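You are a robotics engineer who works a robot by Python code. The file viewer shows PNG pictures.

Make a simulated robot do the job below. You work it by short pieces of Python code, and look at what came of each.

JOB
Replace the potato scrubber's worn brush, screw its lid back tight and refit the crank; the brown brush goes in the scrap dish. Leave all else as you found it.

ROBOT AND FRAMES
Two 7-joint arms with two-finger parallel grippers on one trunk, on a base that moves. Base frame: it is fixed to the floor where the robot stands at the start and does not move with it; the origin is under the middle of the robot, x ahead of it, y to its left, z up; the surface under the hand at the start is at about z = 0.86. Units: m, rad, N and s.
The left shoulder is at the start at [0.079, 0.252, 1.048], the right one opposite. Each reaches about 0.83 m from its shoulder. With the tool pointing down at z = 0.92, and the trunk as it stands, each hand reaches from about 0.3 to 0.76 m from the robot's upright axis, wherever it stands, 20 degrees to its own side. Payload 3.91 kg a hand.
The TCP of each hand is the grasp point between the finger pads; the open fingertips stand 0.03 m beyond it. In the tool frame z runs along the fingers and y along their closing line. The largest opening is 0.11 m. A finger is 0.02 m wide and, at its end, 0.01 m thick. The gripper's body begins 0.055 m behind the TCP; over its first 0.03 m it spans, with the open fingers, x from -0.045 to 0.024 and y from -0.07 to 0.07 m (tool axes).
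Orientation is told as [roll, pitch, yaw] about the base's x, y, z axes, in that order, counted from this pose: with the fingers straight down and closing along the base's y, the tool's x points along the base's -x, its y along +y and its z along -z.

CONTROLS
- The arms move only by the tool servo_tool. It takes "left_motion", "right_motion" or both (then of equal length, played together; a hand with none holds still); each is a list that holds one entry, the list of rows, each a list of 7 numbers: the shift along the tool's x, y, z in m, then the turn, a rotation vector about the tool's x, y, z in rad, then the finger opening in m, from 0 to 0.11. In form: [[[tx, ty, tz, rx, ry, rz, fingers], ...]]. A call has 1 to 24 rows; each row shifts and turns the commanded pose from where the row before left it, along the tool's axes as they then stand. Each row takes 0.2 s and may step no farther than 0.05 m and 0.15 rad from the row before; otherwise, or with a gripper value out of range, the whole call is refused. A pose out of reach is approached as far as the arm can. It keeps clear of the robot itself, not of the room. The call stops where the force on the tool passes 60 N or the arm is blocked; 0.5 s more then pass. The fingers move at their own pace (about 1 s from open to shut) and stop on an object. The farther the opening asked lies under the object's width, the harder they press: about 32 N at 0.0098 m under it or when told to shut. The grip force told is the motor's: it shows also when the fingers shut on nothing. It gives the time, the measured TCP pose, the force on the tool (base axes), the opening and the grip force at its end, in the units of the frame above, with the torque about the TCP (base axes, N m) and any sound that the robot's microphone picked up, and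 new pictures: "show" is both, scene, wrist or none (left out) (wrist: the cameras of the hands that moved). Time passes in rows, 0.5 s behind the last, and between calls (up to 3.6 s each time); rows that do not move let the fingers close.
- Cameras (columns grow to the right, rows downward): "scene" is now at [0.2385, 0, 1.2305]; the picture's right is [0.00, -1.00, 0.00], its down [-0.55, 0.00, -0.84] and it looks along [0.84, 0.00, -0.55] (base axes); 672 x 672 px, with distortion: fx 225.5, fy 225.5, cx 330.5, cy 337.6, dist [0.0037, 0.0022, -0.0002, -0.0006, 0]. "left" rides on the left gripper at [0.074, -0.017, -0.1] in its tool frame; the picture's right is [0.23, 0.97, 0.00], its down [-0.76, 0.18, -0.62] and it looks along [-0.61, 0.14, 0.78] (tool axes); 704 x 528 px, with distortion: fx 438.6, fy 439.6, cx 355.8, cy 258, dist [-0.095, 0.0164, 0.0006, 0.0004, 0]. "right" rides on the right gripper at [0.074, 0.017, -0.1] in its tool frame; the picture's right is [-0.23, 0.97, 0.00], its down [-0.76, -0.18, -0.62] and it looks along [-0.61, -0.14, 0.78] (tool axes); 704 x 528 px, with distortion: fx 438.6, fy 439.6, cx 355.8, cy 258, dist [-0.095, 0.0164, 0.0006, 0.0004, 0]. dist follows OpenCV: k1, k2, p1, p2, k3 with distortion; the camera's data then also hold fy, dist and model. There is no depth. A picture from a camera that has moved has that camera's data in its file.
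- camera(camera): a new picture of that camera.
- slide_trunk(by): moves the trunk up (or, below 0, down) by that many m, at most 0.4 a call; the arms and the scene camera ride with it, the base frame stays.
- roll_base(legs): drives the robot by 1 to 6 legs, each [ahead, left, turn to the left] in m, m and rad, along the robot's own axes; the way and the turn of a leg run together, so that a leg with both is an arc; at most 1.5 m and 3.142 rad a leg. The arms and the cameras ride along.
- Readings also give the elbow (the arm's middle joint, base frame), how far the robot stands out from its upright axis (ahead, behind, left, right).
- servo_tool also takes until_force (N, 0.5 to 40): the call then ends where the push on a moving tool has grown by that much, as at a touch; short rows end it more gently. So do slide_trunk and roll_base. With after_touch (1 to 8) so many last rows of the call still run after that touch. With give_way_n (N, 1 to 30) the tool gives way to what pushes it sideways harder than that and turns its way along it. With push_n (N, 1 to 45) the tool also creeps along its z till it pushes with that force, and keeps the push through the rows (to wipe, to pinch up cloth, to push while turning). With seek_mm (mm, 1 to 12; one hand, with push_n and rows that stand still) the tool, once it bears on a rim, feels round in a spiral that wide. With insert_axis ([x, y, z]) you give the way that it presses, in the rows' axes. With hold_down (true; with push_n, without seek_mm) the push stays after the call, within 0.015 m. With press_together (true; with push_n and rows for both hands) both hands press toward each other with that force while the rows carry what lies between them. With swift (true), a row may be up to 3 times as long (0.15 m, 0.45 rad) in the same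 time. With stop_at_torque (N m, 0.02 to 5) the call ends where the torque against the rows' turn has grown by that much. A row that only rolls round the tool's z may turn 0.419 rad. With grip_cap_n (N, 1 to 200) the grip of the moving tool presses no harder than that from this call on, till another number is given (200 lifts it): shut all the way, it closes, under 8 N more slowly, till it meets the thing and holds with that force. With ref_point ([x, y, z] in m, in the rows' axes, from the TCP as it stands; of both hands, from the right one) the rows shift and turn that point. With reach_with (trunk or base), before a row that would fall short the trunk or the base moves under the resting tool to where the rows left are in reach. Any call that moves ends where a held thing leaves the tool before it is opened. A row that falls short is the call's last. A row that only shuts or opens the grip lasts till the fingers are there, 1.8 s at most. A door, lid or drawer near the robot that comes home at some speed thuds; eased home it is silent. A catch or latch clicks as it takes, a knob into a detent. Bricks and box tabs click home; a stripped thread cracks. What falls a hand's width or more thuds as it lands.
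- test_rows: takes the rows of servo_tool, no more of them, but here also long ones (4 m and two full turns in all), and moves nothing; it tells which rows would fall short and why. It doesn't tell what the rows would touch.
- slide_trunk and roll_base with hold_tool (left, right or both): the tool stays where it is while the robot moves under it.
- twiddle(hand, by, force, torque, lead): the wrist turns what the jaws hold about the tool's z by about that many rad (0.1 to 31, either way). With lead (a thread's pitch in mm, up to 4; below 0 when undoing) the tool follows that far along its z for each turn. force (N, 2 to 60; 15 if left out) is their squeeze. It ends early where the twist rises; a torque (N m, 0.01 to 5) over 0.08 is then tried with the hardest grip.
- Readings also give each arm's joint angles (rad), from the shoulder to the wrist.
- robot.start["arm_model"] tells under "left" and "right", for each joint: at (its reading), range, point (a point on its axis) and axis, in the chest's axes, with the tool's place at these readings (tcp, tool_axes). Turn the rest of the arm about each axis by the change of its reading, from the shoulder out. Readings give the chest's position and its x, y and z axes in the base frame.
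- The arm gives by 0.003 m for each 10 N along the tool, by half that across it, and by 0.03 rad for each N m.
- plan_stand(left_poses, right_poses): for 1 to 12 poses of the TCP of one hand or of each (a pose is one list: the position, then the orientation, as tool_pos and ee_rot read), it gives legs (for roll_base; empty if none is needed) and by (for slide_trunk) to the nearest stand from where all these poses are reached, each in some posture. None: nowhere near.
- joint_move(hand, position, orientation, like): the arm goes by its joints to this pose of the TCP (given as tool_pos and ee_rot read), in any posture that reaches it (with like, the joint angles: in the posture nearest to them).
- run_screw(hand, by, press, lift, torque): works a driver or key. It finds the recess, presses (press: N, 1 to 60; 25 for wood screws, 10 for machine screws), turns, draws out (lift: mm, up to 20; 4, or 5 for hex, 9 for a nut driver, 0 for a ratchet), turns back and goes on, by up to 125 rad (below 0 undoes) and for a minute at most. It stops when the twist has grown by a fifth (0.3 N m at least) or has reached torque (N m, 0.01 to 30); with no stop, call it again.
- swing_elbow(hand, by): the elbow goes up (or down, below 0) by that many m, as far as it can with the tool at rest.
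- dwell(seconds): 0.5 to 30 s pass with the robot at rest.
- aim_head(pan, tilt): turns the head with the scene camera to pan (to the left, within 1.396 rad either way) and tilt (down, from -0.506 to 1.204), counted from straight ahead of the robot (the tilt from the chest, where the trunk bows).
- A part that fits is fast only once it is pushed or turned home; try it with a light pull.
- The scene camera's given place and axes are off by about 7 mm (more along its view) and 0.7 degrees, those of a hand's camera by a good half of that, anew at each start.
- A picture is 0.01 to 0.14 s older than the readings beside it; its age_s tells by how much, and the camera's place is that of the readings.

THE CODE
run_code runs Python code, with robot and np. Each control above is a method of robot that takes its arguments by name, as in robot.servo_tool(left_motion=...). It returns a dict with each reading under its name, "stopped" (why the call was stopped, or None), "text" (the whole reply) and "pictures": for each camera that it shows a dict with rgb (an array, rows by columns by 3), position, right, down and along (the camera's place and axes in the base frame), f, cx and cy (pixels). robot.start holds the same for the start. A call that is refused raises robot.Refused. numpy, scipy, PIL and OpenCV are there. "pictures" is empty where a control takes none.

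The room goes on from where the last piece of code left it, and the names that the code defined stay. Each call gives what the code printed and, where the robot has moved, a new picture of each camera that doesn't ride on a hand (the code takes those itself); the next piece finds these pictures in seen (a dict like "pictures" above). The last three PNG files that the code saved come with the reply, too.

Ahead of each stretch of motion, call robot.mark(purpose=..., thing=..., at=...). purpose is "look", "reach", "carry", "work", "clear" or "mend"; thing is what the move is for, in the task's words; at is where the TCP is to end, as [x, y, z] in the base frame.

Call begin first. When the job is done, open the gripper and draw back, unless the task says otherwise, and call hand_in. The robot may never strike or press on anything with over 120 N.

Request:
begin()

```text
The code runs in /workdir/runs/start0.
time: 0.0
left_tool_pos: [0.4003, 0.1621, 1.1507]
left_ee_rot: [-0.001, 0.001, -0.001]
left_contact_force: [0.0, -0.5, -0.1]
left_torque: [0.05, -0.02, -0.01]
left_gripper_width: 0.1101
left_grasp_force: 0.3
left_joint angles: [2.656, 0.627, -1.269, 1.805, 2.168, -2.011, 1.381]
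left_elbow: [0.3258, 0.4242, 1.1966]
right_tool_pos: [0.4071, -0.1453, 1.2163]
right_ee_rot: [0.0, -0.001, -0.002]
right_contact_force: [-0.5, -0.1, -1.0]
right_torque: [-0.01, 0.0, 0.01]
right_gripper_width: 0.1098
right_grasp_force: 0.0
right_joint angles: [2.902, 0.524, -1.461, 1.56, -0.862, 2.011, -1.899]
right_elbow: [0.2999, -0.3909, 1.2583]
trunk travel left (down, up): [-0.31, 0.205]
robot x, y, heading: [-0.0006, 0.0055, 0.001]
stands out: [0.454, 0.314, 0.496, 0.462]
chest position: [0.0618, 0.0, 1.0581]
chest axes: [[0.8377, 0.0, -0.5461], [0.0, 1.0, 0.0], [0.5461, 0.0, 0.8377]]
head pan, tilt: [0.0, 0.581]
at 0 s; pictures: scene
```

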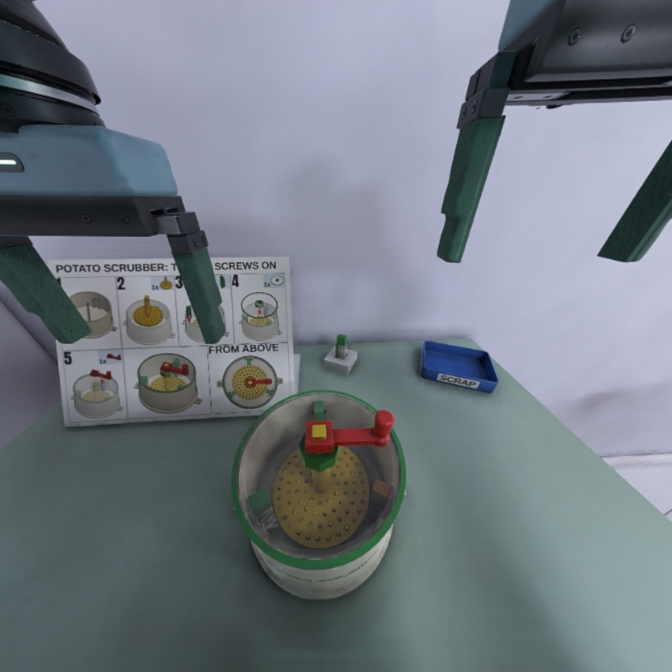

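```python
from PIL import Image
import cv2
print(robot.start.keys())
print(robot.start['arm_model'])
def save(p,name,crop=None,s=1):
    im=Image.fromarray(np.asarray(p['rgb']).astype(np.uint8))
    if crop: im=im.crop(crop)
    if s!=1: im=im.resize((int(im.width*s),int(im.height*s)),Image.LANCZOS)
    im.save(name)
r=robot.camera(camera='scene'); S0=r['pictures']['scene']
print({k:v for k,v in S0.items() if k!='rgb'})
L0=robot.camera(camera='left')['pictures']['left']
R0=robot.camera(camera='right')['pictures']['right']
print({k:v for k,v in L0.items() if k!='rgb'})
print({k:v for k,v in R0.items() if k!='rgb'})
save(S0,'a.png',(40,245,310,435),4.5)
save(L0,'l.png');save(R0,'r.png')
```

```text
dict_keys(['stopped', 'text', 'time', 'left_tool_pos', 'left_ee_rot', 'left_contact_force', 'left_torque', 'left_gripper_width', 'left_grasp_force', 'left_joint angles', 'left_elbow', 'right_tool_pos', 'right_ee_rot', 'right_contact_force', 'right_torque', 'right_gripper_width', 'right_grasp_force', 'right_joint angles', 'right_elbow', 'trunk travel left (down, up)', 'robot x, y, heading', 'stands out', 'chest position', 'chest axes', 'head pan, tilt', 'pictures', 'arm_model'])
{'left': {'at': [2.65622, 0.62622, -1.26833, 1.80467, 2.16805, -2.0101, 1.3809], 'range': [[-1.15192, 2.96706], [-0.40143, 2.56563], [-2.56563, 2.56563], [0.03491, 2.51327], [-2.86234, 2.86234], [-2.00713, 2.00713], [-3.00197, 3.00197]], 'point': [[0.02, 0.182, 0.0], [0.02, 0.252, 0.0], [0.0577, 0.3105, 0.0716], [0.1458, 0.4238, 0.2575], [0.1479, 0.3482, 0.3271], [0.1291, 0.1627, 0.4212], [0.159, 0.1626, 0.3751]], 'axis': [[0.0, -1.0, 0.0], [-0.8845, 0.0, 0.4666], [-0.3781, -0.586, -0.7167], [0.9258, -0.2414, -0.291], [0.09, 0.8883, -0.4504], [-0.8242, -0.1874, -0.5344], [-0.5443, 0.0018, 0.8389]], 'slides':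 [False, False, False, False, False, False, False], 'tcp': [0.2325, 0.1623, 0.2618], 'tool_axes': [[-0.8389, 0.0014, -0.5443], [0.0021, 1.0, -0.0007], [0.5443, -0.0018, -0.8389]]}, 'right': {'at': [2.90213, 0.52308, -1.46119, 1.56085, -0.86219, 2.00992, -1.89857], 'range': [[-1.15192, 2.96706], [-0.40143, 2.56563], [-2.56563, 2.56563], [0.03491, 2.51327], [-2.86234, 2.86234], [-2.00713, 2.00713], [-3.00197, 3.00197]], 'point': [[0.02, -0.182, 0.0], [0.02, -0.252, 0.0], [0.0405, -0.3019, 0.084], [0.0887, -0.3924, 0.2953], [0.0962, -0.3235, 0.3712], [0.0991, -0.1447, 0.4791], [0.1291, -0.1446, 0.4331]], 'axis': [[0.0, -1.0, 0.0], [0.9715, 0.0, -0.2372], [0.2055, -0.4995, 0.8416], [-0.9786, -0.0947, 0.1827], [0.0136, 0.8561, 0.5167], [-0.7928, 0.3241, -0.5161], [0.5457, 0.0004, -0.838]], 'slides': [False, False, False, False, False, False, False], 'tcp': [0.2028, -0.1446, 0.3199], 'tool_axes': [[-0.838, 0.0023, -0.5457], [0.0017, 1.0, 0.0016], [0.5457, 0.0004, -0.838]]}}
{'position': array([0.2385, 0.    , 1.2305]), 'right': array([ 0., -1.,  0.]), 'down': array([-0.5492,  0.    , -0.8357]), 'along': array([ 0.8357,  0.    , -0.5492]), 'f': 225.5, 'cx': 330.5, 'cy': 337.6, 'fy': 225.5, 'dist': array([ 0.0037,  0.0022, -0.0002, -0.0006,  0.    ]), 'model': 'radial', 'age_s': 0.09}
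{'position': array([0.3297, 0.1451, 1.2526]), 'right': array([-0.2268,  0.974 , -0.0014]), 'down': array([0.7634, 0.1785, 0.6207]), 'along': array([ 0.6048,  0.1398, -0.784 ]), 'f': 438.6, 'cx': 355.8, 'cy': 258.0, 'fy': 439.6, 'dist': array([-0.095 ,  0.0164,  0.0006,  0.0004,  0.    ]), 'model': 'radial', 'age_s': 0.091}
{'position': array([ 0.3347, -0.1257,  1.3157]), 'right': array([0.2293, 0.9734, 0.    ]), 'down': array([ 0.7622, -0.1795,  0.622 ]), 'along': array([ 0.6054, -0.1426, -0.783 ]), 'f': 438.6, 'cx': 355.8, 'cy': 258.0, 'fy': 439.6, 'dist': array([-0.095 ,  0.0164,  0.0006,  0.0004,  0.    ]), 'model': 'radial', 'age_s': 0.07}
at 0 s; pictures: a.png, l.png, r.png
```

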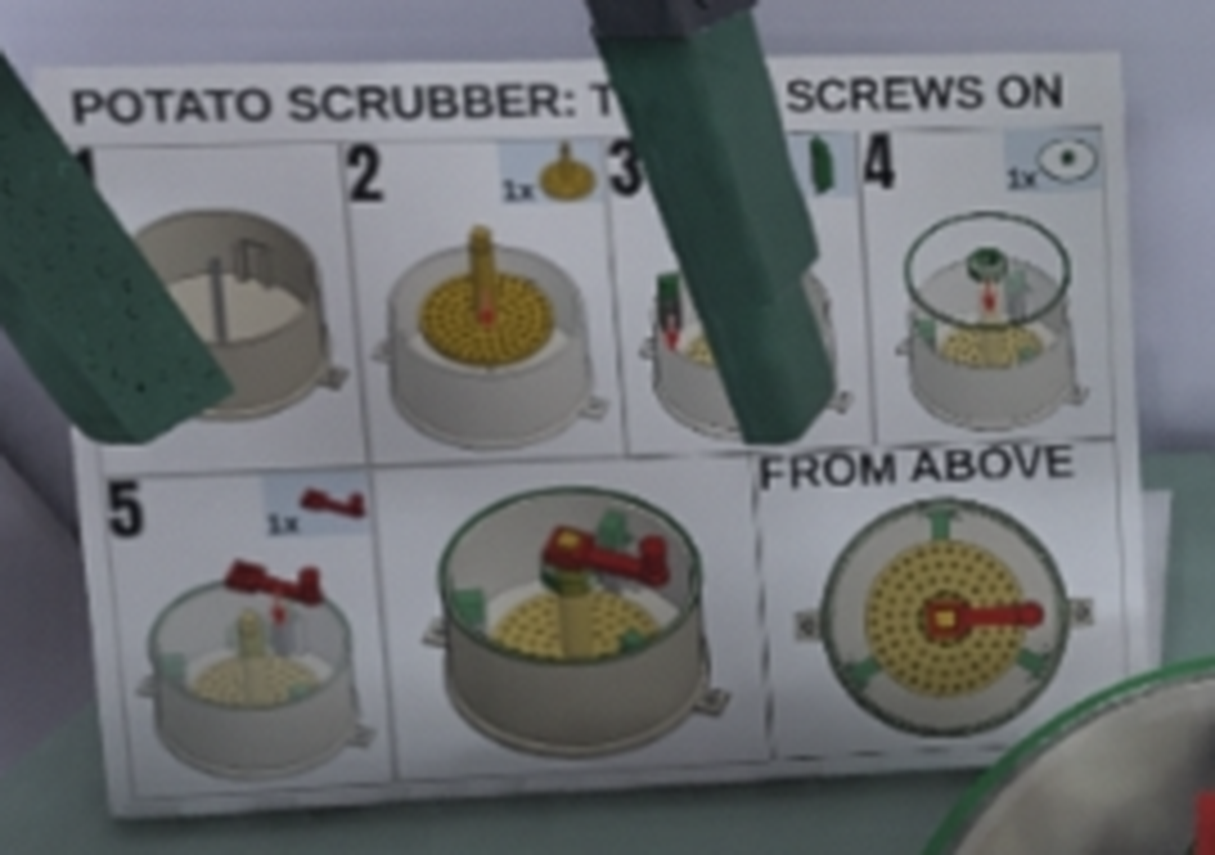

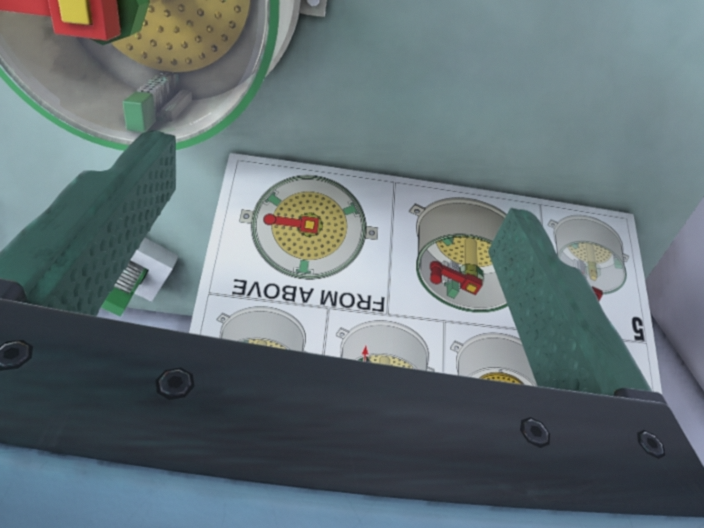

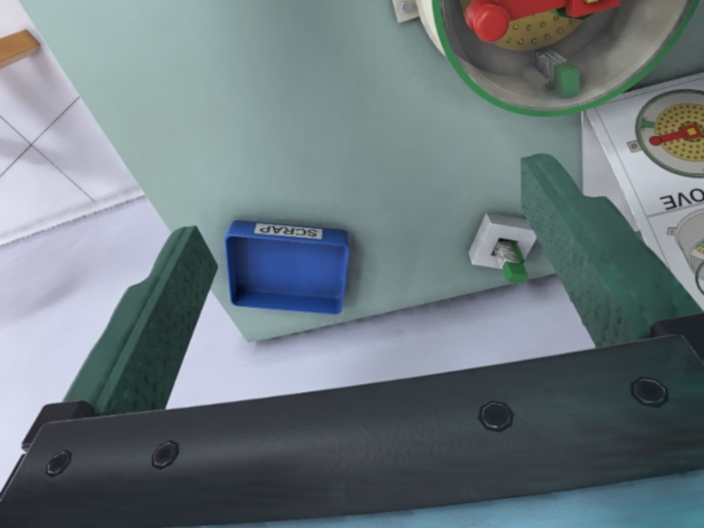

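```python
save(S0,'a.png',(215,375,425,610),5)
save(S0,'b.png',(310,320,510,405),6)
save(L0,'c.png',(0,0,340,330),3.5)
```

```text
at 0 s; pictures: a.png, b.png, c.png
```

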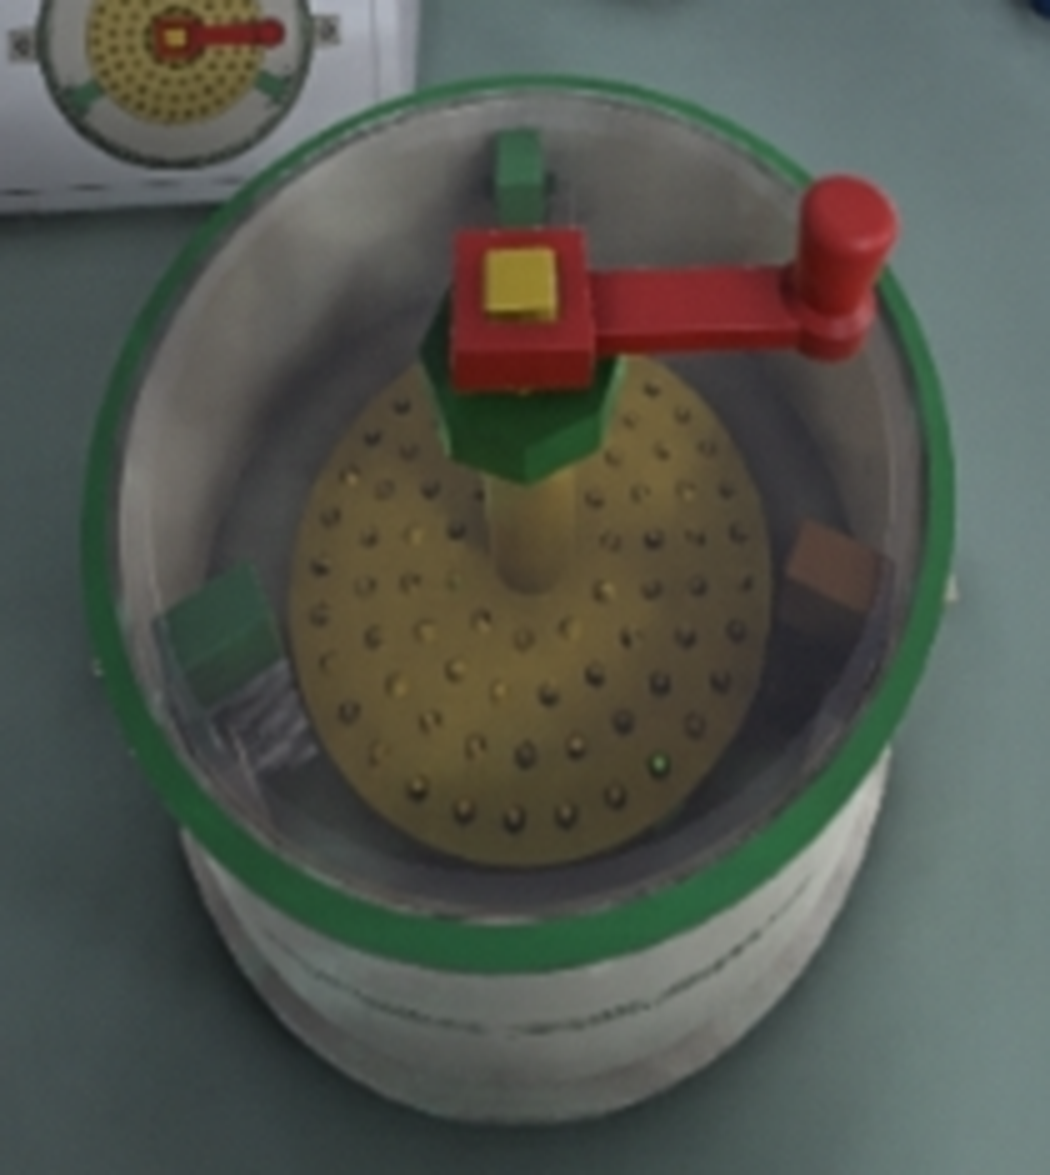

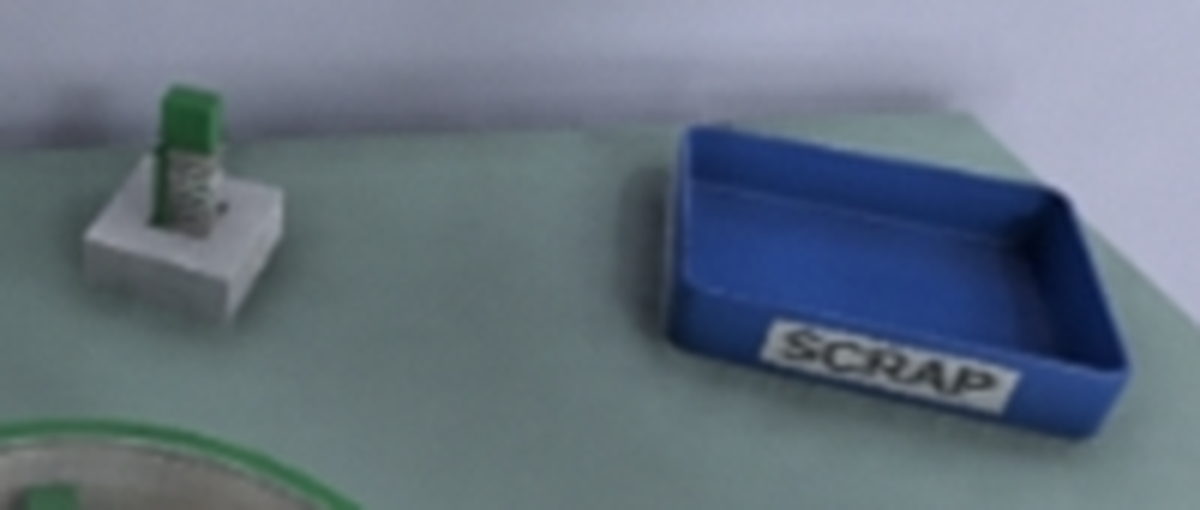

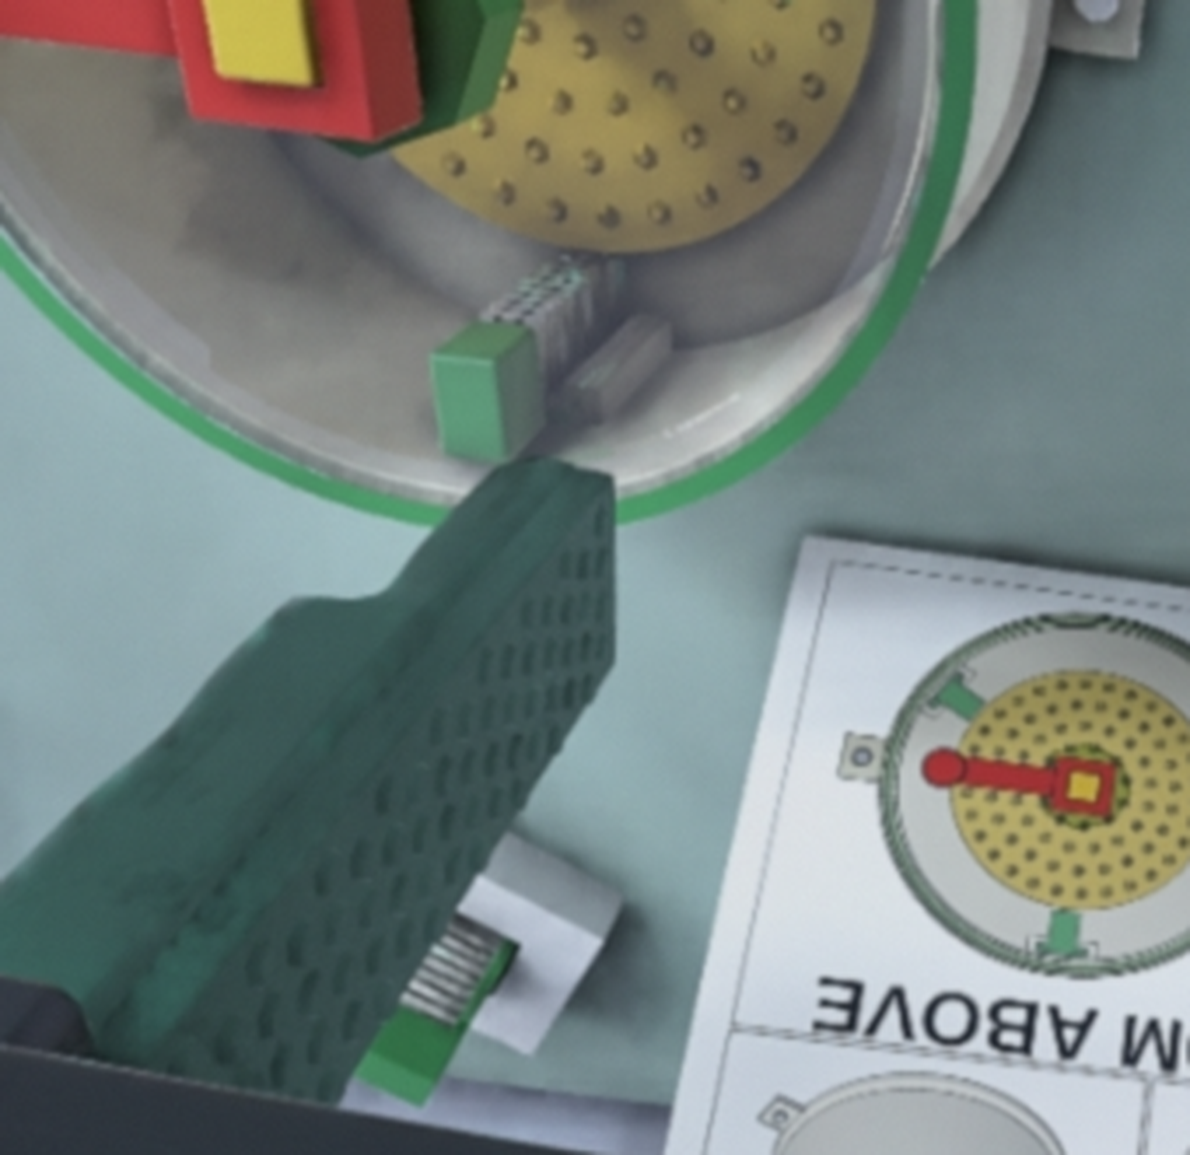

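```python
save(R0,'a.png',(380,0,704,130),4)
save(R0,'b.png',(450,190,570,300),8)
save(L0,'c.png',(200,150,660,400),3)
```

```text
at 0 s; pictures: a.png, b.png, c.png
```

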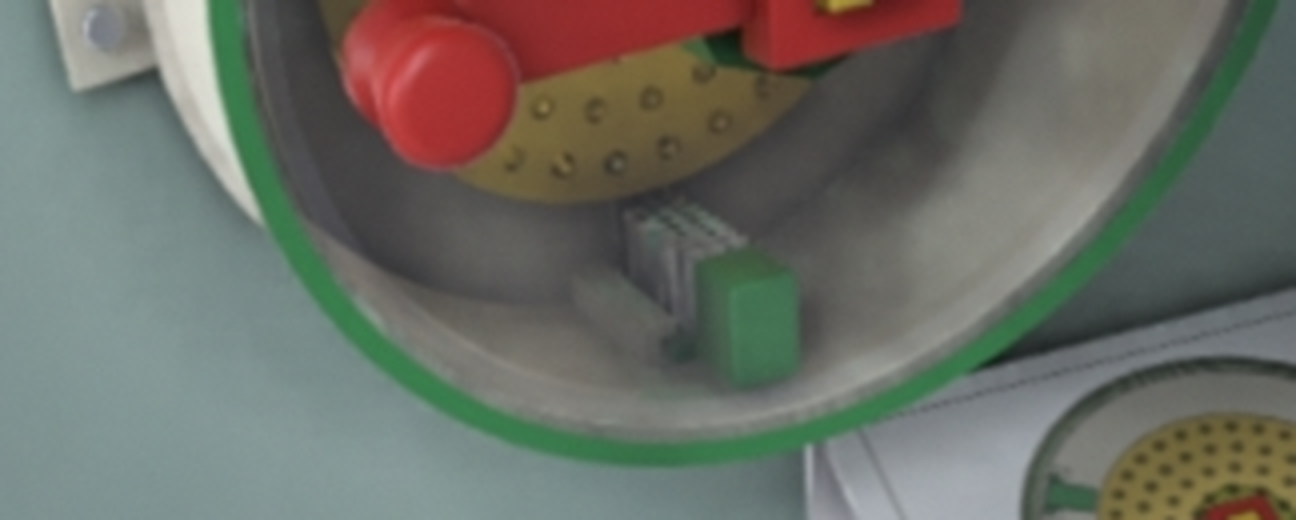

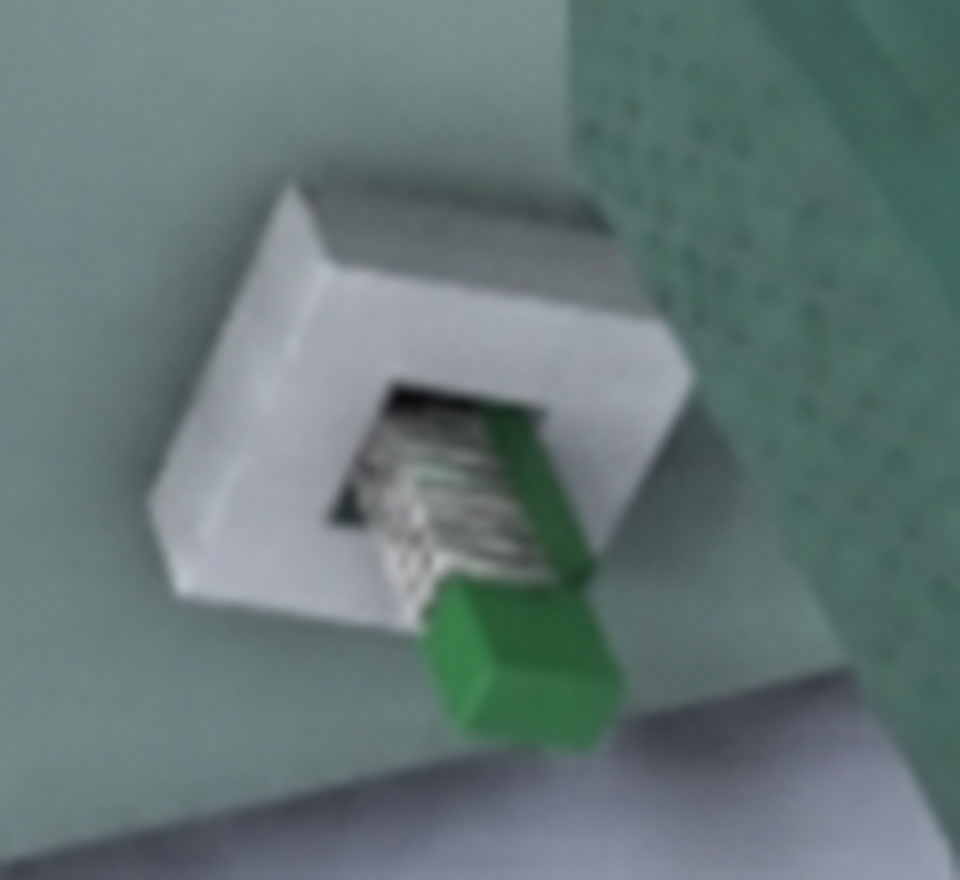

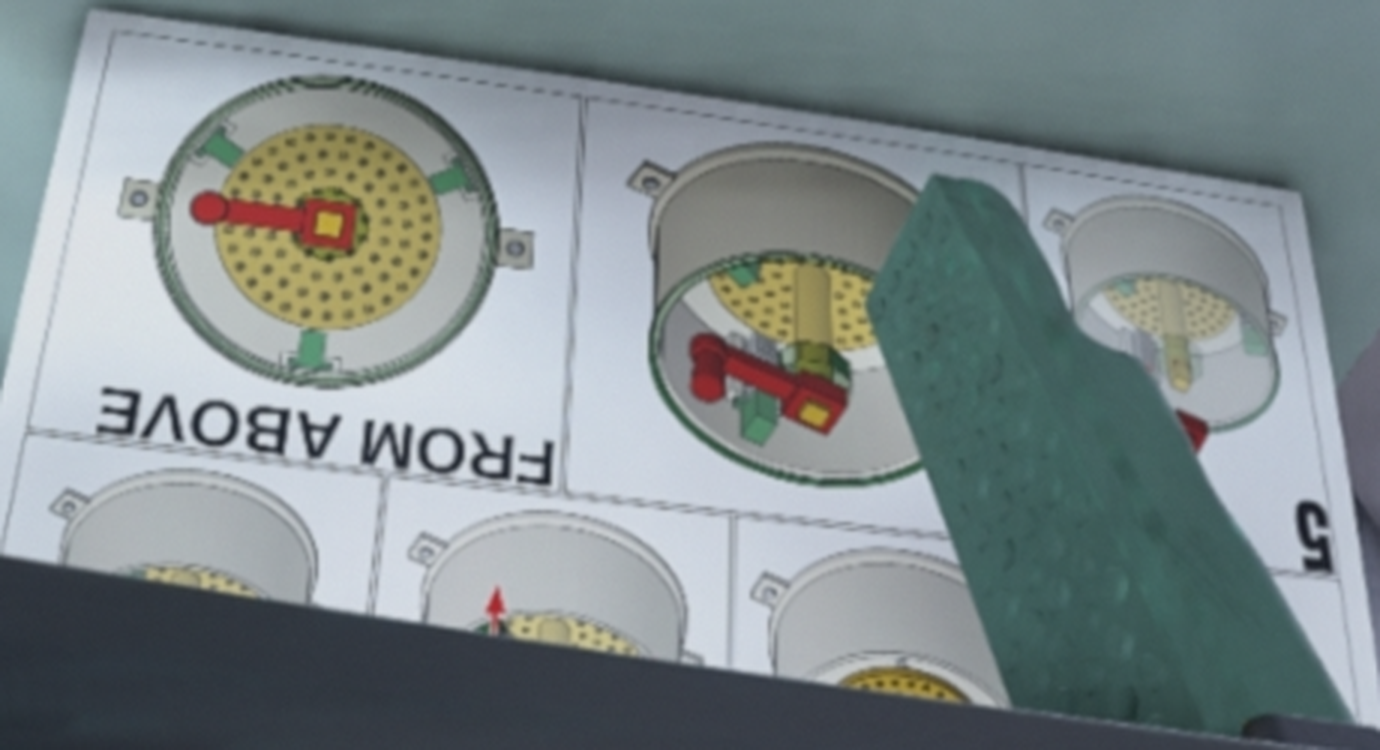

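```python
from scipy.spatial.transform import Rotation as Rot
from scipy.optimize import least_squares
def Kmat(p): return np.array([[p['f'],0,p['cx']],[0,p.get('fy',p['f']),p['cy']],[0,0,1.]])
def Rc(p): 
    M=np.array([p['right'],p['down'],p['along']],float).T
    u,s,vt=np.linalg.svd(M); return u@vt
def ray(p,uv):
    n=cv2.undistortPoints(np.array([[uv]],float),Kmat(p),np.array(p['dist'],float))[0,0]
    d=Rc(p)@np.array([n[0],n[1],1]); return np.array(p['position'],float),d/np.linalg.norm(d)
def onz(p,uv,z):
    o,d=ray(p,uv); return o+d*(z-o[2])/d[2]
def proj(p,X):
    X=np.atleast_2d(np.array(X,float)); Xc=(X-np.array(p['position']))@Rc(p)
    uv,_=cv2.projectPoints(Xc,np.zeros(3),np.zeros(3),Kmat(p),np.array(p['dist'],float)); return uv[:,0]
def tri(*obs):
    A=np.zeros((3,3));b=np.zeros(3)
    for p,uv in obs:
        o,d=ray(p,uv);M=np.eye(3)-np.outer(d,d);A+=M;b+=M@o
    X=np.linalg.solve(A,b)
    return X,[np.round(proj(p,X)[0]-np.array(uv),1) for p,uv in obs]
np.set_printoptions(precision=4,suppress=True)
def z(x0,y0,s): return lambda u,v:(x0+(u+.5)/s-.5,y0+(v+.5)/s-.5)
zs=z(215,375,5); zl=z(0,0,3.5); zr=z(380,0,4); zs2=z(310,320,6); zr2=z(450,190,8)
print('hub far-left',tri((S0,zs(456,231)),(L0,zl(372,141))))
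print('hub far-right',tri((S0,zs(585,229)),(L0,zl(192,119)),(R0,zr(772,68))))
print('shaft far-left',tri((S0,zs(486,251)),(L0,zl(312,84))))
print('shaft far-right',tri((S0,zs(553,249)),(L0,zl(219,76))))
print('knob top',tri((S0,zs(850,213)),(R0,zr(447,92))))
print('brush top',tri((S0,zs(519,156)),(L0,zl(467,408)),(R0,zr(765,335))))
print('new brush top',tri((S0,zs2(193,94)),(R0,zr2(543,708))))
print('holder near right bottom',tri((S0,zs2(228,322)),(R0,zr2(292,183))))
print('holder near right top',tri((S0,zs2(230,280)),(R0,zr2(330,263))))
print('holder near left top',tri((S0,zs2(84,236)),(R0,zr2(695,375)),(L0,zl(603,937))))
print('dish near right top',tri((S0,zs2(1127,372)),(R0,(226,237))))
print('dish far left top',tri((S0,zs2(690,127)),(R0,(340,314))))
print('table corner',tri((S0,zs2(965,112)),(R0,(248,342))))
```

```text
hub far-left (array([0.403 , 0.0275, 1.0097]), [array([ 0.7, -1.1]), array([ 1.7, -2. ])])
hub far-right (array([ 0.4074, -0.0012,  1.0076]), [array([-0.1, -2.7]), array([2.9, 1.9]), array([-2.6, -5.4])])
shaft far-left (array([0.3958, 0.0202, 1.0122]), [array([ 0.6, -1. ]), array([ 1.6, -1.8])])
shaft far-right (array([0.3975, 0.0053, 1.0107]), [array([ 0.6, -1.1]), array([ 1.7, -1.9])])
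knob top (array([ 0.3991, -0.0576,  1.0224]), [array([-1.8, -1.8]), array([-3.4, -2.5])])
brush top (array([0.4697, 0.0184, 0.9591]), [array([-0. , -2.4]), array([2.2, 1.9]), array([-2.8, -5.1])])
new brush top (array([ 0.6884, -0.0242,  0.9446]), [array([-1. , -1.1]), array([-2.6, -1.8])])
holder near right bottom (array([ 0.6506, -0.0386,  0.8597]), [array([-1.2, -1.3]), array([-2.8, -2. ])])
holder near right top (array([ 0.6501, -0.0384,  0.8824]), [array([-1.2, -1.3]), array([-3. , -2.1])])
holder near left top (array([0.6781, 0.0165, 0.8833]), [array([ 0.3, -1.6]), array([-2.5, -5.3]), array([1.7, 3. ])])
dish near right top (array([ 0.5917, -0.3507,  0.8903]), [array([-2.6, -1.7]), array([-3.7, -2.6])])
dish far left top (array([ 0.7469, -0.2501,  0.8914]), [array([-1.8, -1.6]), array([-3.6, -2.9])])
table corner (array([ 0.8096, -0.4178,  0.8573]), [array([-1.7, -1.2]), array([-3. , -2.2])])
at 0 s; pictures: none, as the robot has not moved
```

```python
RD=np.diag([-1.,1,-1])
def Rtool(rpy): return Rot.from_euler('xyz',rpy).as_matrix()@RD
ST=dict(robot.start)
def upd(r):
    for k,v in r.items():
        if k!='pictures': ST[k]=v
    return r
def pose(h): return np.array(ST[h+'_tool_pos'],float),Rtool(ST[h+'_ee_rot'])
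def rows_from(p,R,seq):
    rows=[]
    for (q,Q,g) in seq:
        t=R.T@(q-p); w=Rot.from_matrix(R.T@Q).as_rotvec()
        rows.append([*map(float,t),*map(float,w),float(g)]); p,R=q,Q
    return rows
def Y(deg): return Rtool([0,0,np.radians(deg)])
def test(h,wps):
    p,R=pose(h)
    rows=rows_from(p,R,[(np.array(w[:3],float),Y(w[3]),0.05) for w in wps])
    r=robot.test_rows(**{h+'_motion':[rows]}); print(r['text'])
test('right',[(0.387,0.012,1.10,-90),(0.387,0.012,1.025,-90),(0.387,0.012,1.08,-90),(0.40,-0.22,1.05,-90),(0.40,-0.22,0.895,-90),(0.38,-0.2,1.05,-90),(0.346,-0.06,1.08,-120),(0.346,-0.06,0.97,-120),(0.346,-0.06,1.09,-120),(0.66,-0.3,1.02,-30),(0.66,-0.3,0.96,-30),(0.68,-0.03,1.02,63),(0.688,-0.024,0.955,63),(0.688,-0.024,1.05,63),(0.5,-0.06,1.09,-30),(0.346,-0.06,1.09,-120)])
test('left',[(0.387,0.012,1.10,0),(0.387,0.012,1.05,-90),(0.387,0.012,1.0,-150),(0.387,0.012,1.0,-90),(0.387,0.012,1.0,0),(0.387,0.012,1.0,60),(0.387,0.012,1.0,90),(0.387,0.012,1.0,120),(0.387,0.012,1.0,150)])
# rim fit
img=S0['rgb'].astype(float)
pts=[zs(*u) for u in [(530,74),(81,545),(955,520),(510,973),(200,235),(850,215)][:4]]
for zz in (0.96,0.97,0.975): print(zz,[onz(S0,u,zz)[:2] for u in pts])
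print(onz(S0,zs(520,1124),0.86))
print('brown',[onz(S0,zs(*u),0.959) for u in [(807,520),(889,563),(866,614),(785,571)]])
print('green',[onz(S0,zs(*u),0.959) for u in [(244,562),(160,612),(183,667),(268,615)]])
```

```text
right hand would fall short: row 12, 13, 14, 15 (row 12: joint 7 at its end (1 is at the shoulder); short by 0.111 m and 0.646 rad; another posture of the arm reaches the last pose; with reach_with the robot looks for a place from which the rows are in reach)
left hand would fall short: row 8, 9 (row 8: joint 1, 7 at its end (1 is at the shoulder); short by 0.001 m and 0.471 rad; another posture of the arm reaches the last pose; with reach_with the robot looks for a place from which the rows are in reach)
0.96 [array([0.4975, 0.016 ]), array([0.3581, 0.1094]), array([ 0.363 , -0.0841]), array([0.2915, 0.0117])]
0.97 [array([0.4879, 0.0154]), array([0.3537, 0.1054]), array([ 0.3584, -0.0809]), array([0.2895, 0.0113])]
0.975 [array([0.4831, 0.0151]), array([0.3515, 0.1033]), array([ 0.3561, -0.0794]), array([0.2886, 0.011 ])]
[0.2883 0.0126 0.86  ]
brown [array([ 0.3634, -0.0511,  0.959 ]), array([ 0.3547, -0.0675,  0.959 ]), array([ 0.345 , -0.0605,  0.959 ]), array([ 0.3531, -0.0446,  0.959 ])]
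green [array([0.355 , 0.0731, 0.959 ]), array([0.3456, 0.0884, 0.959 ]), array([0.3358, 0.0806, 0.959 ]), array([0.3449, 0.0655, 0.959 ])]
at 0 s; pictures: scene
```

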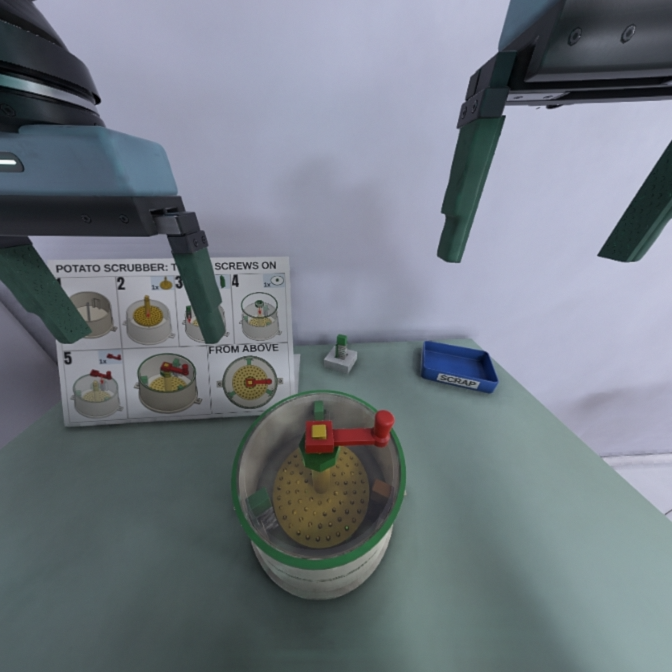

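```python
AM=robot.start['arm_model']
def fk(h,q,chest=None):
    m=AM[h]; R=np.eye(3); t=np.zeros(3); pts=[]
    for i in range(7):
        a=np.array(m['axis'][i]);a=a/np.linalg.norm(a);p=np.array(m['point'][i])
        pts.append(R@p+t)
        Ri=Rot.from_rotvec(a*(q[i]-m['at'][i])).as_matrix()
        t=R@(p-Ri@p)+t; R=R@Ri
    P=R@np.array(m['tcp'])+t; T=R@np.array(m['tool_axes']).T
    C=np.array(ST['chest axes']).T; c=np.array(ST['chest position'])
    return C@P+c,C@T,[C@x+c for x in pts]
for h in('left','right'): print(fk(h,ST[h+'_joint angles'])[:2])
def ik(h,p,R,q0,ez=None):
    rg=np.array(AM[h]['range'])
    def f(q):
        P,T,pts=fk(h,q)
        e=[(P-p)*100,Rot.from_matrix(T@R.T).as_rotvec()*20,(q-q0)*0.02]
        if ez is not None: e.append([(pts[3][2]-ez)*3])
        return np.concatenate(e)
    s=least_squares(f,np.clip(q0,rg[:,0]+1e-3,rg[:,1]-1e-3),bounds=(rg[:,0],rg[:,1]))
    P,T,pts=fk(h,s.x)
    return s.x,np.linalg.norm(P-p),np.linalg.norm(Rot.from_matrix(T@R.T).as_rotvec()),pts[3]
q=np.array(ST['right_joint angles'])
for w in [(0.387,0.012,1.025,-90),(0.40,-0.22,0.895,-90),(0.346,-0.06,0.97,-120),(0.688,-0.024,0.955,-117),(0.688,-0.024,0.955,0),(0.688,-0.024,0.955,63),(0.346,-0.06,0.97,60)]:
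    for ez in (None,1.0,1.1,1.2):
        s=ik('right',np.array(w[:3]),Y(w[3]),q,ez); print(w,ez,s[0].round(2),round(s[1],4),round(s[2],3),s[3].round(2))
        if ez is None:q=s[0]
```

```text
(array([0.3996, 0.1628, 1.1502]), array([[-1.    ,  0.0006, -0.0028],
       [ 0.0006,  1.    , -0.0006],
       [ 0.0028, -0.0005, -1.    ]]))
(array([ 0.4065, -0.1451,  1.2155]), array([[-1.    ,  0.0029, -0.0011],
       [ 0.0029,  1.    ,  0.0008],
       [ 0.0011,  0.0008, -1.    ]]))
(0.387, 0.012, 1.025, -90) None [ 2.97  0.17 -1.91  1.83 -0.8   1.28 -0.18] 0.0 0.0 [ 0.31 -0.28  1.28]
(0.387, 0.012, 1.025, -90) 1.0 [ 2.21  0.12 -1.11  1.83 -1.38  2.01  0.19] 0.0001 0.0 [ 0.41 -0.26  1.08]
(0.387, 0.012, 1.025, -90) 1.1 [ 2.27  0.15 -1.18  1.83 -1.33  1.93  0.17] 0.0 0.0 [ 0.41 -0.27  1.1 ]
(0.387, 0.012, 1.025, -90) 1.2 [ 2.63  0.22 -1.55  1.83 -1.09  1.57  0.04] 0.0 0.0 [ 0.37 -0.3   1.2 ]
(0.4, -0.22, 0.895, -90) None [ 2.91  0.8  -2.32  2.27 -1.26  1.15 -0.36] 0.0 0.0 [ 0.27 -0.47  1.2 ]
(0.4, -0.22, 0.895, -90) 1.0 [ 1.88  0.91 -1.13  2.27 -1.55  1.85 -0.25] 0.0 0.0 [ 0.3 -0.5  1. ]
(0.4, -0.22, 0.895, -90) 1.1 [ 2.42  0.96 -1.75  2.27 -1.42  1.51 -0.28] 0.0 0.0 [ 0.29 -0.51  1.1 ]
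(0.4, -0.22, 0.895, -90) 1.2 [ 2.9   0.81 -2.31  2.27 -1.26  1.16 -0.36] 0.0 0.0 [ 0.27 -0.48  1.2 ]
(0.346, -0.06, 0.97, -120) None [ 2.97  0.36 -1.98  2.19 -0.94  1.14  0.47] 0.0 0.0 [ 0.31 -0.34  1.27]
(0.346, -0.06, 0.97, -120) 1.0 [ 2.04  0.32 -1.07  2.19 -1.38  2.01  0.83] 0.0 0.0 [ 0.4  -0.33  1.03]
(0.346, -0.06, 0.97, -120) 1.1 [ 2.29  0.42 -1.32  2.19 -1.28  1.74  0.77] 0.0 0.0 [ 0.39 -0.36  1.1 ]
(0.346, -0.06, 0.97, -120) 1.2 [ 2.67  0.44 -1.69  2.19 -1.12  1.4   0.63] 0.0 0.0 [ 0.35 -0.37  1.2 ]
(0.688, -0.024, 0.955, -117) None [ 2.33 -0.27 -1.83  0.19 -1.24  1.65 -0.65] 0.0081 0.038 [ 0.39 -0.14  1.1 ]
(0.688, -0.024, 0.955, -117) 1.0 [ 2.33 -0.27 -1.83  0.18 -1.24  1.65 -0.65] 0.0081 0.038 [ 0.39 -0.14  1.1 ]
(0.688, -0.024, 0.955, -117) 1.1 [ 2.31 -0.26 -1.59  0.19 -1.48  1.68 -0.64] 0.0081 0.038 [ 0.39 -0.14  1.1 ]
(0.688, -0.024, 0.955, -117) 1.2 [ 2.33 -0.27 -1.83  0.19 -1.23  1.65 -0.65] 0.0081 0.038 [ 0.39 -0.14  1.1 ]
(0.688, -0.024, 0.955, 0) None [ 2.3  -0.26 -1.46  0.19 -1.62  1.69 -2.69] 0.0081 0.038 [ 0.39 -0.14  1.1 ]
(0.688, -0.024, 0.955, 0) 1.0 [ 2.27 -0.27 -1.2   0.19 -1.88  1.71 -2.69] 0.0081 0.038 [ 0.39 -0.14  1.1 ]
(0.688, -0.024, 0.955, 0) 1.1 [ 2.28 -0.27 -1.27  0.19 -1.82  1.71 -2.69] 0.0081 0.038 [ 0.39 -0.14  1.1 ]
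(0.688, -0.024, 0.955, 0) 1.2 [ 2.27 -0.27 -1.13  0.18 -1.96  1.72 -2.69] 0.0081 0.038 [ 0.39 -0.14  1.1 ]
(0.688, -0.024, 0.955, 63) None [ 2.34  0.12 -1.62  1.09 -1.57  1.5  -3.  ] 0.0435 0.344 [ 0.41 -0.26  1.11]
(0.688, -0.024, 0.955, 63) 1.0 [ 2.33  0.12 -1.61  1.09 -1.57  1.5  -3.  ] 0.0435 0.344 [ 0.41 -0.26  1.11]
(0.688, -0.024, 0.955, 63) 1.1 [ 2.33  0.12 -1.62  1.09 -1.57  1.5  -3.  ] 0.0435 0.344 [ 0.41 -0.26  1.11]
(0.688, -0.024, 0.955, 63) 1.2 [ 2.34  0.12 -1.62  1.09 -1.57  1.5  -3.  ] 0.0434 0.345 [ 0.41 -0.26  1.11]
(0.346, -0.06, 0.97, 60) None [ 2.5   0.44 -1.52  2.19 -1.2   1.55 -2.44] 0.0 0.0 [ 0.37 -0.37  1.16]
(0.346, -0.06, 0.97, 60) 1.0 [ 2.04  0.32 -1.07  2.19 -1.38  2.01 -2.31] 0.0 0.0 [ 0.4  -0.33  1.03]
(0.346, -0.06, 0.97, 60) 1.1 [ 2.29  0.41 -1.32  2.19 -1.28  1.74 -2.38] 0.0 0.0 [ 0.39 -0.36  1.1 ]
(0.346, -0.06, 0.97, 60) 1.2 [ 2.67  0.44 -1.69  2.19 -1.12  1.4  -2.51] 0.0 0.0 [ 0.35 -0.37  1.2 ]
at 0 s; pictures: none, as the robot has not moved
```

```python
test('right',[(0.346,-0.06,1.08,-120),(0.346,-0.06,0.97,-120),(0.346,-0.06,1.09,-120),(0.66,-0.3,1.02,-200),(0.66,-0.3,0.96,-200),(0.68,-0.03,1.0,-297),(0.688,-0.024,0.955,-297),(0.688,-0.024,1.0,-297),(0.5,-0.06,1.09,-200),(0.346,-0.06,1.09,-120)])
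r=robot.plan_stand(right_poses=[[0.688,-0.024,0.955,0,0,1.1],[0.688,-0.024,1.0,0,0,1.1],[0.346,-0.06,0.97,0,0,-2.09],[0.346,-0.06,1.09,0,0,-2.09],[0.66,-0.3,0.98,0,0,2.8]],left_poses=[[0.387,0.012,1.0,0,0,0],[0.387,0.012,1.08,0,0,0]])
print(r['text'])
```

```text
right hand would fall short: row 6, 7, 8, 9 (row 6: the arm would meet the robot's body; short by 0.034 m and 0.209 rad; another posture of the arm reaches the last pose; with reach_with the robot looks for a place from which the rows are in reach)
legs: [[0.075, -0.15, 0.0], [0.0, 0.0, 0.524]]
by: 0.1
at 0 s; pictures: scene
```

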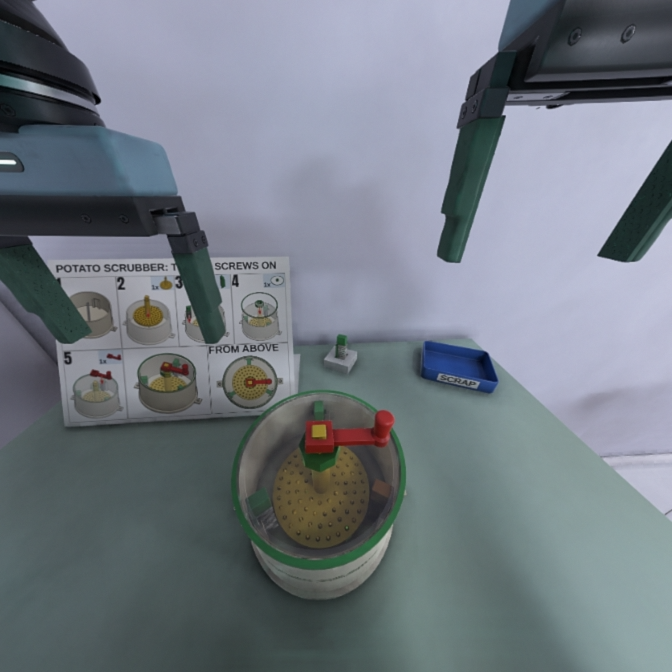

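```python
for x in (0.62,0.64,0.66,0.675,0.688):
  for zz in (0.955,1.0):
    print(x,zz,end=' ')
    test('right',[(0.40,-0.2,1.08,-120),(0.6,-0.3,1.02,-200),(0.6,-0.2,1.0,-297),(x,-0.024,zz,-297)])
print('dish'); test('right',[(0.40,-0.2,1.08,-120),(0.66,-0.3,1.0,-200),(0.66,-0.3,0.96,-200)])
print('left'); test('left',[(0.5,0.1,1.08,30),(0.688,-0.024,1.0,63),(0.688,-0.024,0.955,63)])
for ps in ([[0.688,-0.024,0.955,0,0,1.1],[0.688,-0.024,1.0,0,0,1.1]],[[0.688,-0.024,0.955,0,0,1.1],[0.688,-0.024,1.0,0,0,1.1],[0.346,-0.06,0.97,0,0,-2.09],[0.346,-0.06,1.08,0,0,-2.09]]):
    print(robot.plan_stand(right_poses=ps)['text'])
```

```text
0.62 0.955 every row is in reach
0.62 1.0 every row is in reach
0.64 0.955 every row is in reach
0.64 1.0 every row is in reach
0.66 0.955 every row is in reach
0.66 1.0 right hand would fall short: row 4 (row 4: the arm would meet the robot's body; short by 0.004 m and 0.0 rad; another posture of the arm reaches the last pose; with reach_with the robot looks for a place from which the rows are in reach)
0.675 0.955 right hand would fall short: row 4 (row 4: the arm is stretched; short by 0.009 m and 0.0 rad; no clear posture reaches the last pose from here; it does with the base 0.1 m ahead and 0.0 to the left; it does with the tool turned by [0.087, -0.244, 0.0] rad about the base axes; with reach_with the robot looks for a place from which the rows are in reach)
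0.675 1.0 right hand would fall short: row 4 (row 4: the arm is stretched; short by 0.02 m and 0.0 rad; no clear posture reaches the last pose from here; it does with the base 0.1 m ahead and 0.0 to the left; it does with the tool turned by [-0.244, -0.471, 0.0] rad about the base axes; with reach_with the robot looks for a place from which the rows are in reach)
0.688 0.955 right hand would fall short: row 4 (row 4: the arm would meet the robot's body; short by 0.024 m and 0.0 rad; no clear posture reaches the last pose from here; it does with the base 0.1 m ahead and 0.0 to the left; it does with the tool turned by [-0.244, -0.471, 0.0] rad about the base axes; with reach_with the robot looks for a place from which the rows are in reach)
0.688 1.0 right hand would fall short: row 4 (row 4: the arm is stretched; short by 0.035 m and 0.0 rad; no clear posture reaches the last pose from here; it does with the base 0.1 m ahead and 0.0 to the left; it does with the tool turned by [0.471, -0.244, 0.0] rad about the base axes; with reach_with the robot looks for a place from which the rows are in reach)
dish
every row is in reach
left
left hand would fall short: row 2, 3 (row 2: the arm would meet the robot's body; short by 0.057 m and 0.14 rad; no clear posture reaches the last pose from here; it does with the base 0.1 m ahead and 0.0 to the left; it does with the tool turned by [-0.244, -0.471, 0.0] rad about the base axes; with reach_with the robot looks for a place from which the rows are in reach)
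legs: [[0.075, 0.075, 0.0], [0.0, 0.0, 0.262]]
by: 0.0
legs: [[0.075, -0.15, 0.0], [0.0, 0.0, 0.524]]
by: 0.1
at 0 s; pictures: scene
```

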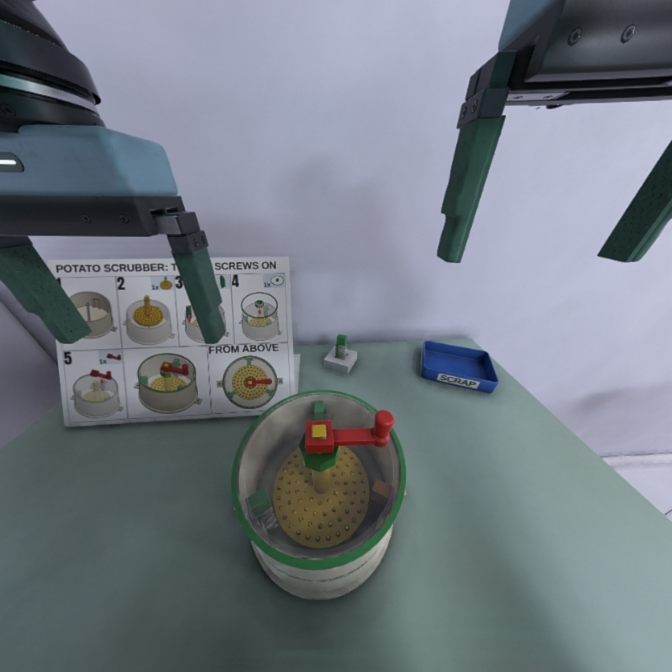

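```python
robot.mark(purpose='look',thing='table edge and room for the base',at=[0.407,-0.145,1.216])
r=upd(robot.aim_head(pan=0.0,tilt=1.05)); S1=r['pictures']['scene']; print(r['text']); print({k:v for k,v in S1.items() if k!='rgb'})
```

```text
time: 1.0
left_tool_pos: [0.4003, 0.1622, 1.1507]
left_ee_rot: [-0.001, 0.001, -0.001]
left_contact_force: [-0.4, 0.2, 0.1]
left_torque: [0.02, 0.0, -0.02]
left_gripper_width: 0.1101
left_grasp_force: 0.1
left_joint angles: [2.656, 0.627, -1.269, 1.805, 2.168, -2.011, 1.381]
left_elbow: [0.3258, 0.4242, 1.1966]
right_tool_pos: [0.4071, -0.1453, 1.2163]
right_ee_rot: [0.0, -0.001, -0.002]
right_contact_force: [0.0, 0.1, 0.5]
right_torque: [-0.01, -0.01, 0.01]
right_gripper_width: 0.1098
right_grasp_force: 0.0
right_joint angles: [2.902, 0.524, -1.461, 1.56, -0.862, 2.011, -1.899]
right_elbow: [0.2999, -0.3909, 1.2583]
trunk travel left (down, up): [-0.31, 0.205]
robot x, y, heading: [-0.0006, 0.0055, 0.001]
stands out: [0.454, 0.314, 0.496, 0.462]
chest position: [0.0618, 0.0, 1.0581]
chest axes: [[0.8377, 0.0, -0.5461], [0.0, 1.0, 0.0], [0.5461, 0.0, 0.8377]]
head pan, tilt: [0.0, 0.641]
cut short: leg 1
{'position': array([0.2364, 0.    , 1.2249]), 'right': array([ 0., -1.,  0.]), 'down': array([-0.5973,  0.    , -0.802 ]), 'along': array([ 0.802 ,  0.    , -0.5973]), 'f': 225.5, 'cx': 330.5, 'cy': 337.6, 'fy': 225.5, 'dist': array([ 0.0037,  0.0022, -0.0002, -0.0006,  0.    ]), 'model': 'radial', 'age_s': 0.065}
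at 1 s; pictures: scene
```

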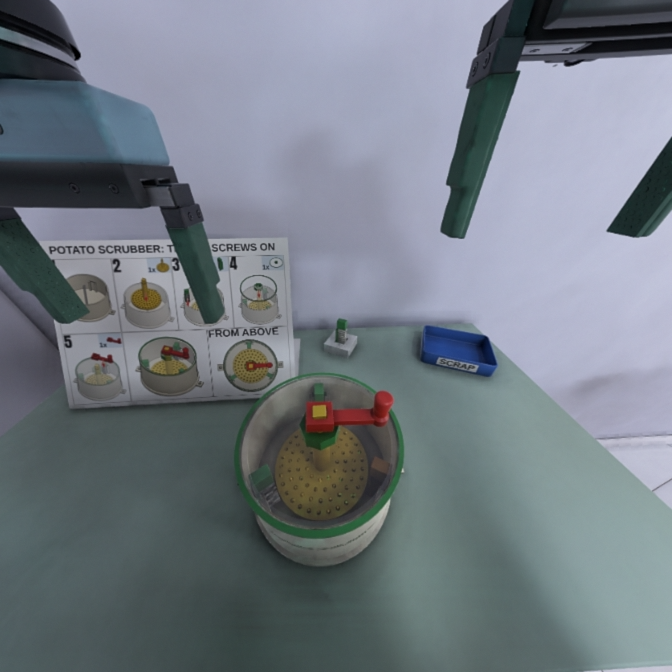

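```python
print(onz(S1,(650,668),0.86),onz(S0,(0,447),0.86),onz(S0,(671,521),0.86))
def rel(w,b):
    c,s=np.cos(b[2]),np.sin(b[2]); dx,dy=w[0]-b[0],w[1]-b[1]
    return (c*dx+s*dy,-s*dx+c*dy,w[2],w[3]-np.degrees(b[2]))
W=[(0.387,0.012,1.10,-90),(0.387,0.012,1.025,-90),(0.387,0.012,1.08,-90),(0.42,-0.22,1.05,-90),(0.42,-0.22,0.895,-90),(0.38,-0.2,1.05,-90),(0.346,-0.06,1.08,-120),(0.346,-0.06,0.97,-120),(0.346,-0.06,1.10,-120),(0.66,-0.3,1.02,-200),(0.66,-0.3,0.95,-200),(0.68,-0.03,1.02,-297),(0.688,-0.024,0.955,-297),(0.688,-0.024,1.02,-297),(0.5,-0.06,1.09,-200),(0.346,-0.06,1.09,-120)]
for b in [(0,0,0.22),(0.01,-0.04,0.25),(0.015,-0.06,0.28)]:
    print(b,np.round(rel(W[0],b),3),np.round(rel(W[7],b),3),np.round(rel(W[12],b),3)); test('right',[rel(w,b) for w in W])
    q=np.array(ST['left_joint angles'])
    for w in [(0.387,0.012,1.0,y) for y in (60,0,-90,-180)]:
        w=rel(w,b); s=ik('left',np.array(w[:3]),Y(w[3]),q,1.15); q=s[0]; print('  L',round(w[3]),q.round(2),round(s[1],4))
    w=rel(W[13],b); s=ik('right',np.array(w[:3]),Y(w[3]),np.array([2.3,0.1,-1.5,1,-1.4,1.6,2.4]),1.1); print('  R',s[0].round(2),s[1])
```

```text
[ 0.2286 -0.2878  0.86  ] [0.4634 0.5612 0.86  ] [ 0.3607 -0.4504  0.86  ]
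(0, 0, 0.22) [   0.38    -0.073    1.1   -102.605] [   0.325   -0.134    0.97  -132.605] [   0.666   -0.174    0.955 -309.605]
every row is in reach
  L 47 [ 2.45  0.03 -1.43  1.71  1.89 -1.67  2.54] 0.0
  L -13 [ 2.45  0.03 -1.43  1.71  1.89 -1.67  1.49] 0.0
  L -103 [ 2.45  0.03 -1.43  1.71  1.89 -1.67 -0.08] 0.0
  L -193 [ 2.45  0.03 -1.43  1.71  1.89 -1.67 -1.65] 0.0
  R [ 2.27  0.22 -1.17  0.78 -1.8   1.96  2.81] 3.2170246547567583e-07
(0.01, -0.04, 0.25) [   0.378   -0.043    1.1   -104.324] [   0.321   -0.103    0.97  -134.324] [   0.661   -0.152    0.955 -311.324]
every row is in reach
  L 46 [ 2.45  0.12 -1.43  1.81  1.9  -1.67  2.52] 0.0
  L -14 [ 2.45  0.12 -1.43  1.81  1.9  -1.67  1.47] 0.0
  L -104 [ 2.45  0.12 -1.43  1.81  1.9  -1.67 -0.1 ] 0.0
  L -194 [ 2.45  0.12 -1.43  1.81  1.9  -1.67 -1.67] 0.0
  R [ 2.27  0.19 -1.18  0.8  -1.78  1.96  2.89] 2.784228291597684e-07
(0.015, -0.06, 0.28) [   0.377   -0.034    1.1   -106.043] [   0.318   -0.091    0.97  -136.043] [   0.657   -0.151    0.955 -313.043]
right hand would fall short: row 9 (row 9: the arm would meet the robot's body; short by 0.004 m and 0.0 rad; another posture of the arm reaches the last pose; with reach_with the robot looks for a place from which the rows are in reach)
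  L 44 [ 2.45  0.15 -1.43  1.83  1.91 -1.67  2.49] 0.0
  L -16 [ 2.45  0.15 -1.43  1.83  1.91 -1.67  1.44] 0.0
  L -106 [ 2.45  0.15 -1.43  1.83  1.91 -1.67 -0.13] 0.0
  L -196 [ 2.45  0.15 -1.43  1.83  1.91 -1.67 -1.7 ] 0.0
  R [ 2.28  0.21 -1.19  0.84 -1.75  1.95  2.94] 2.1856211816250703e-07
at 1 s; pictures: scene
```

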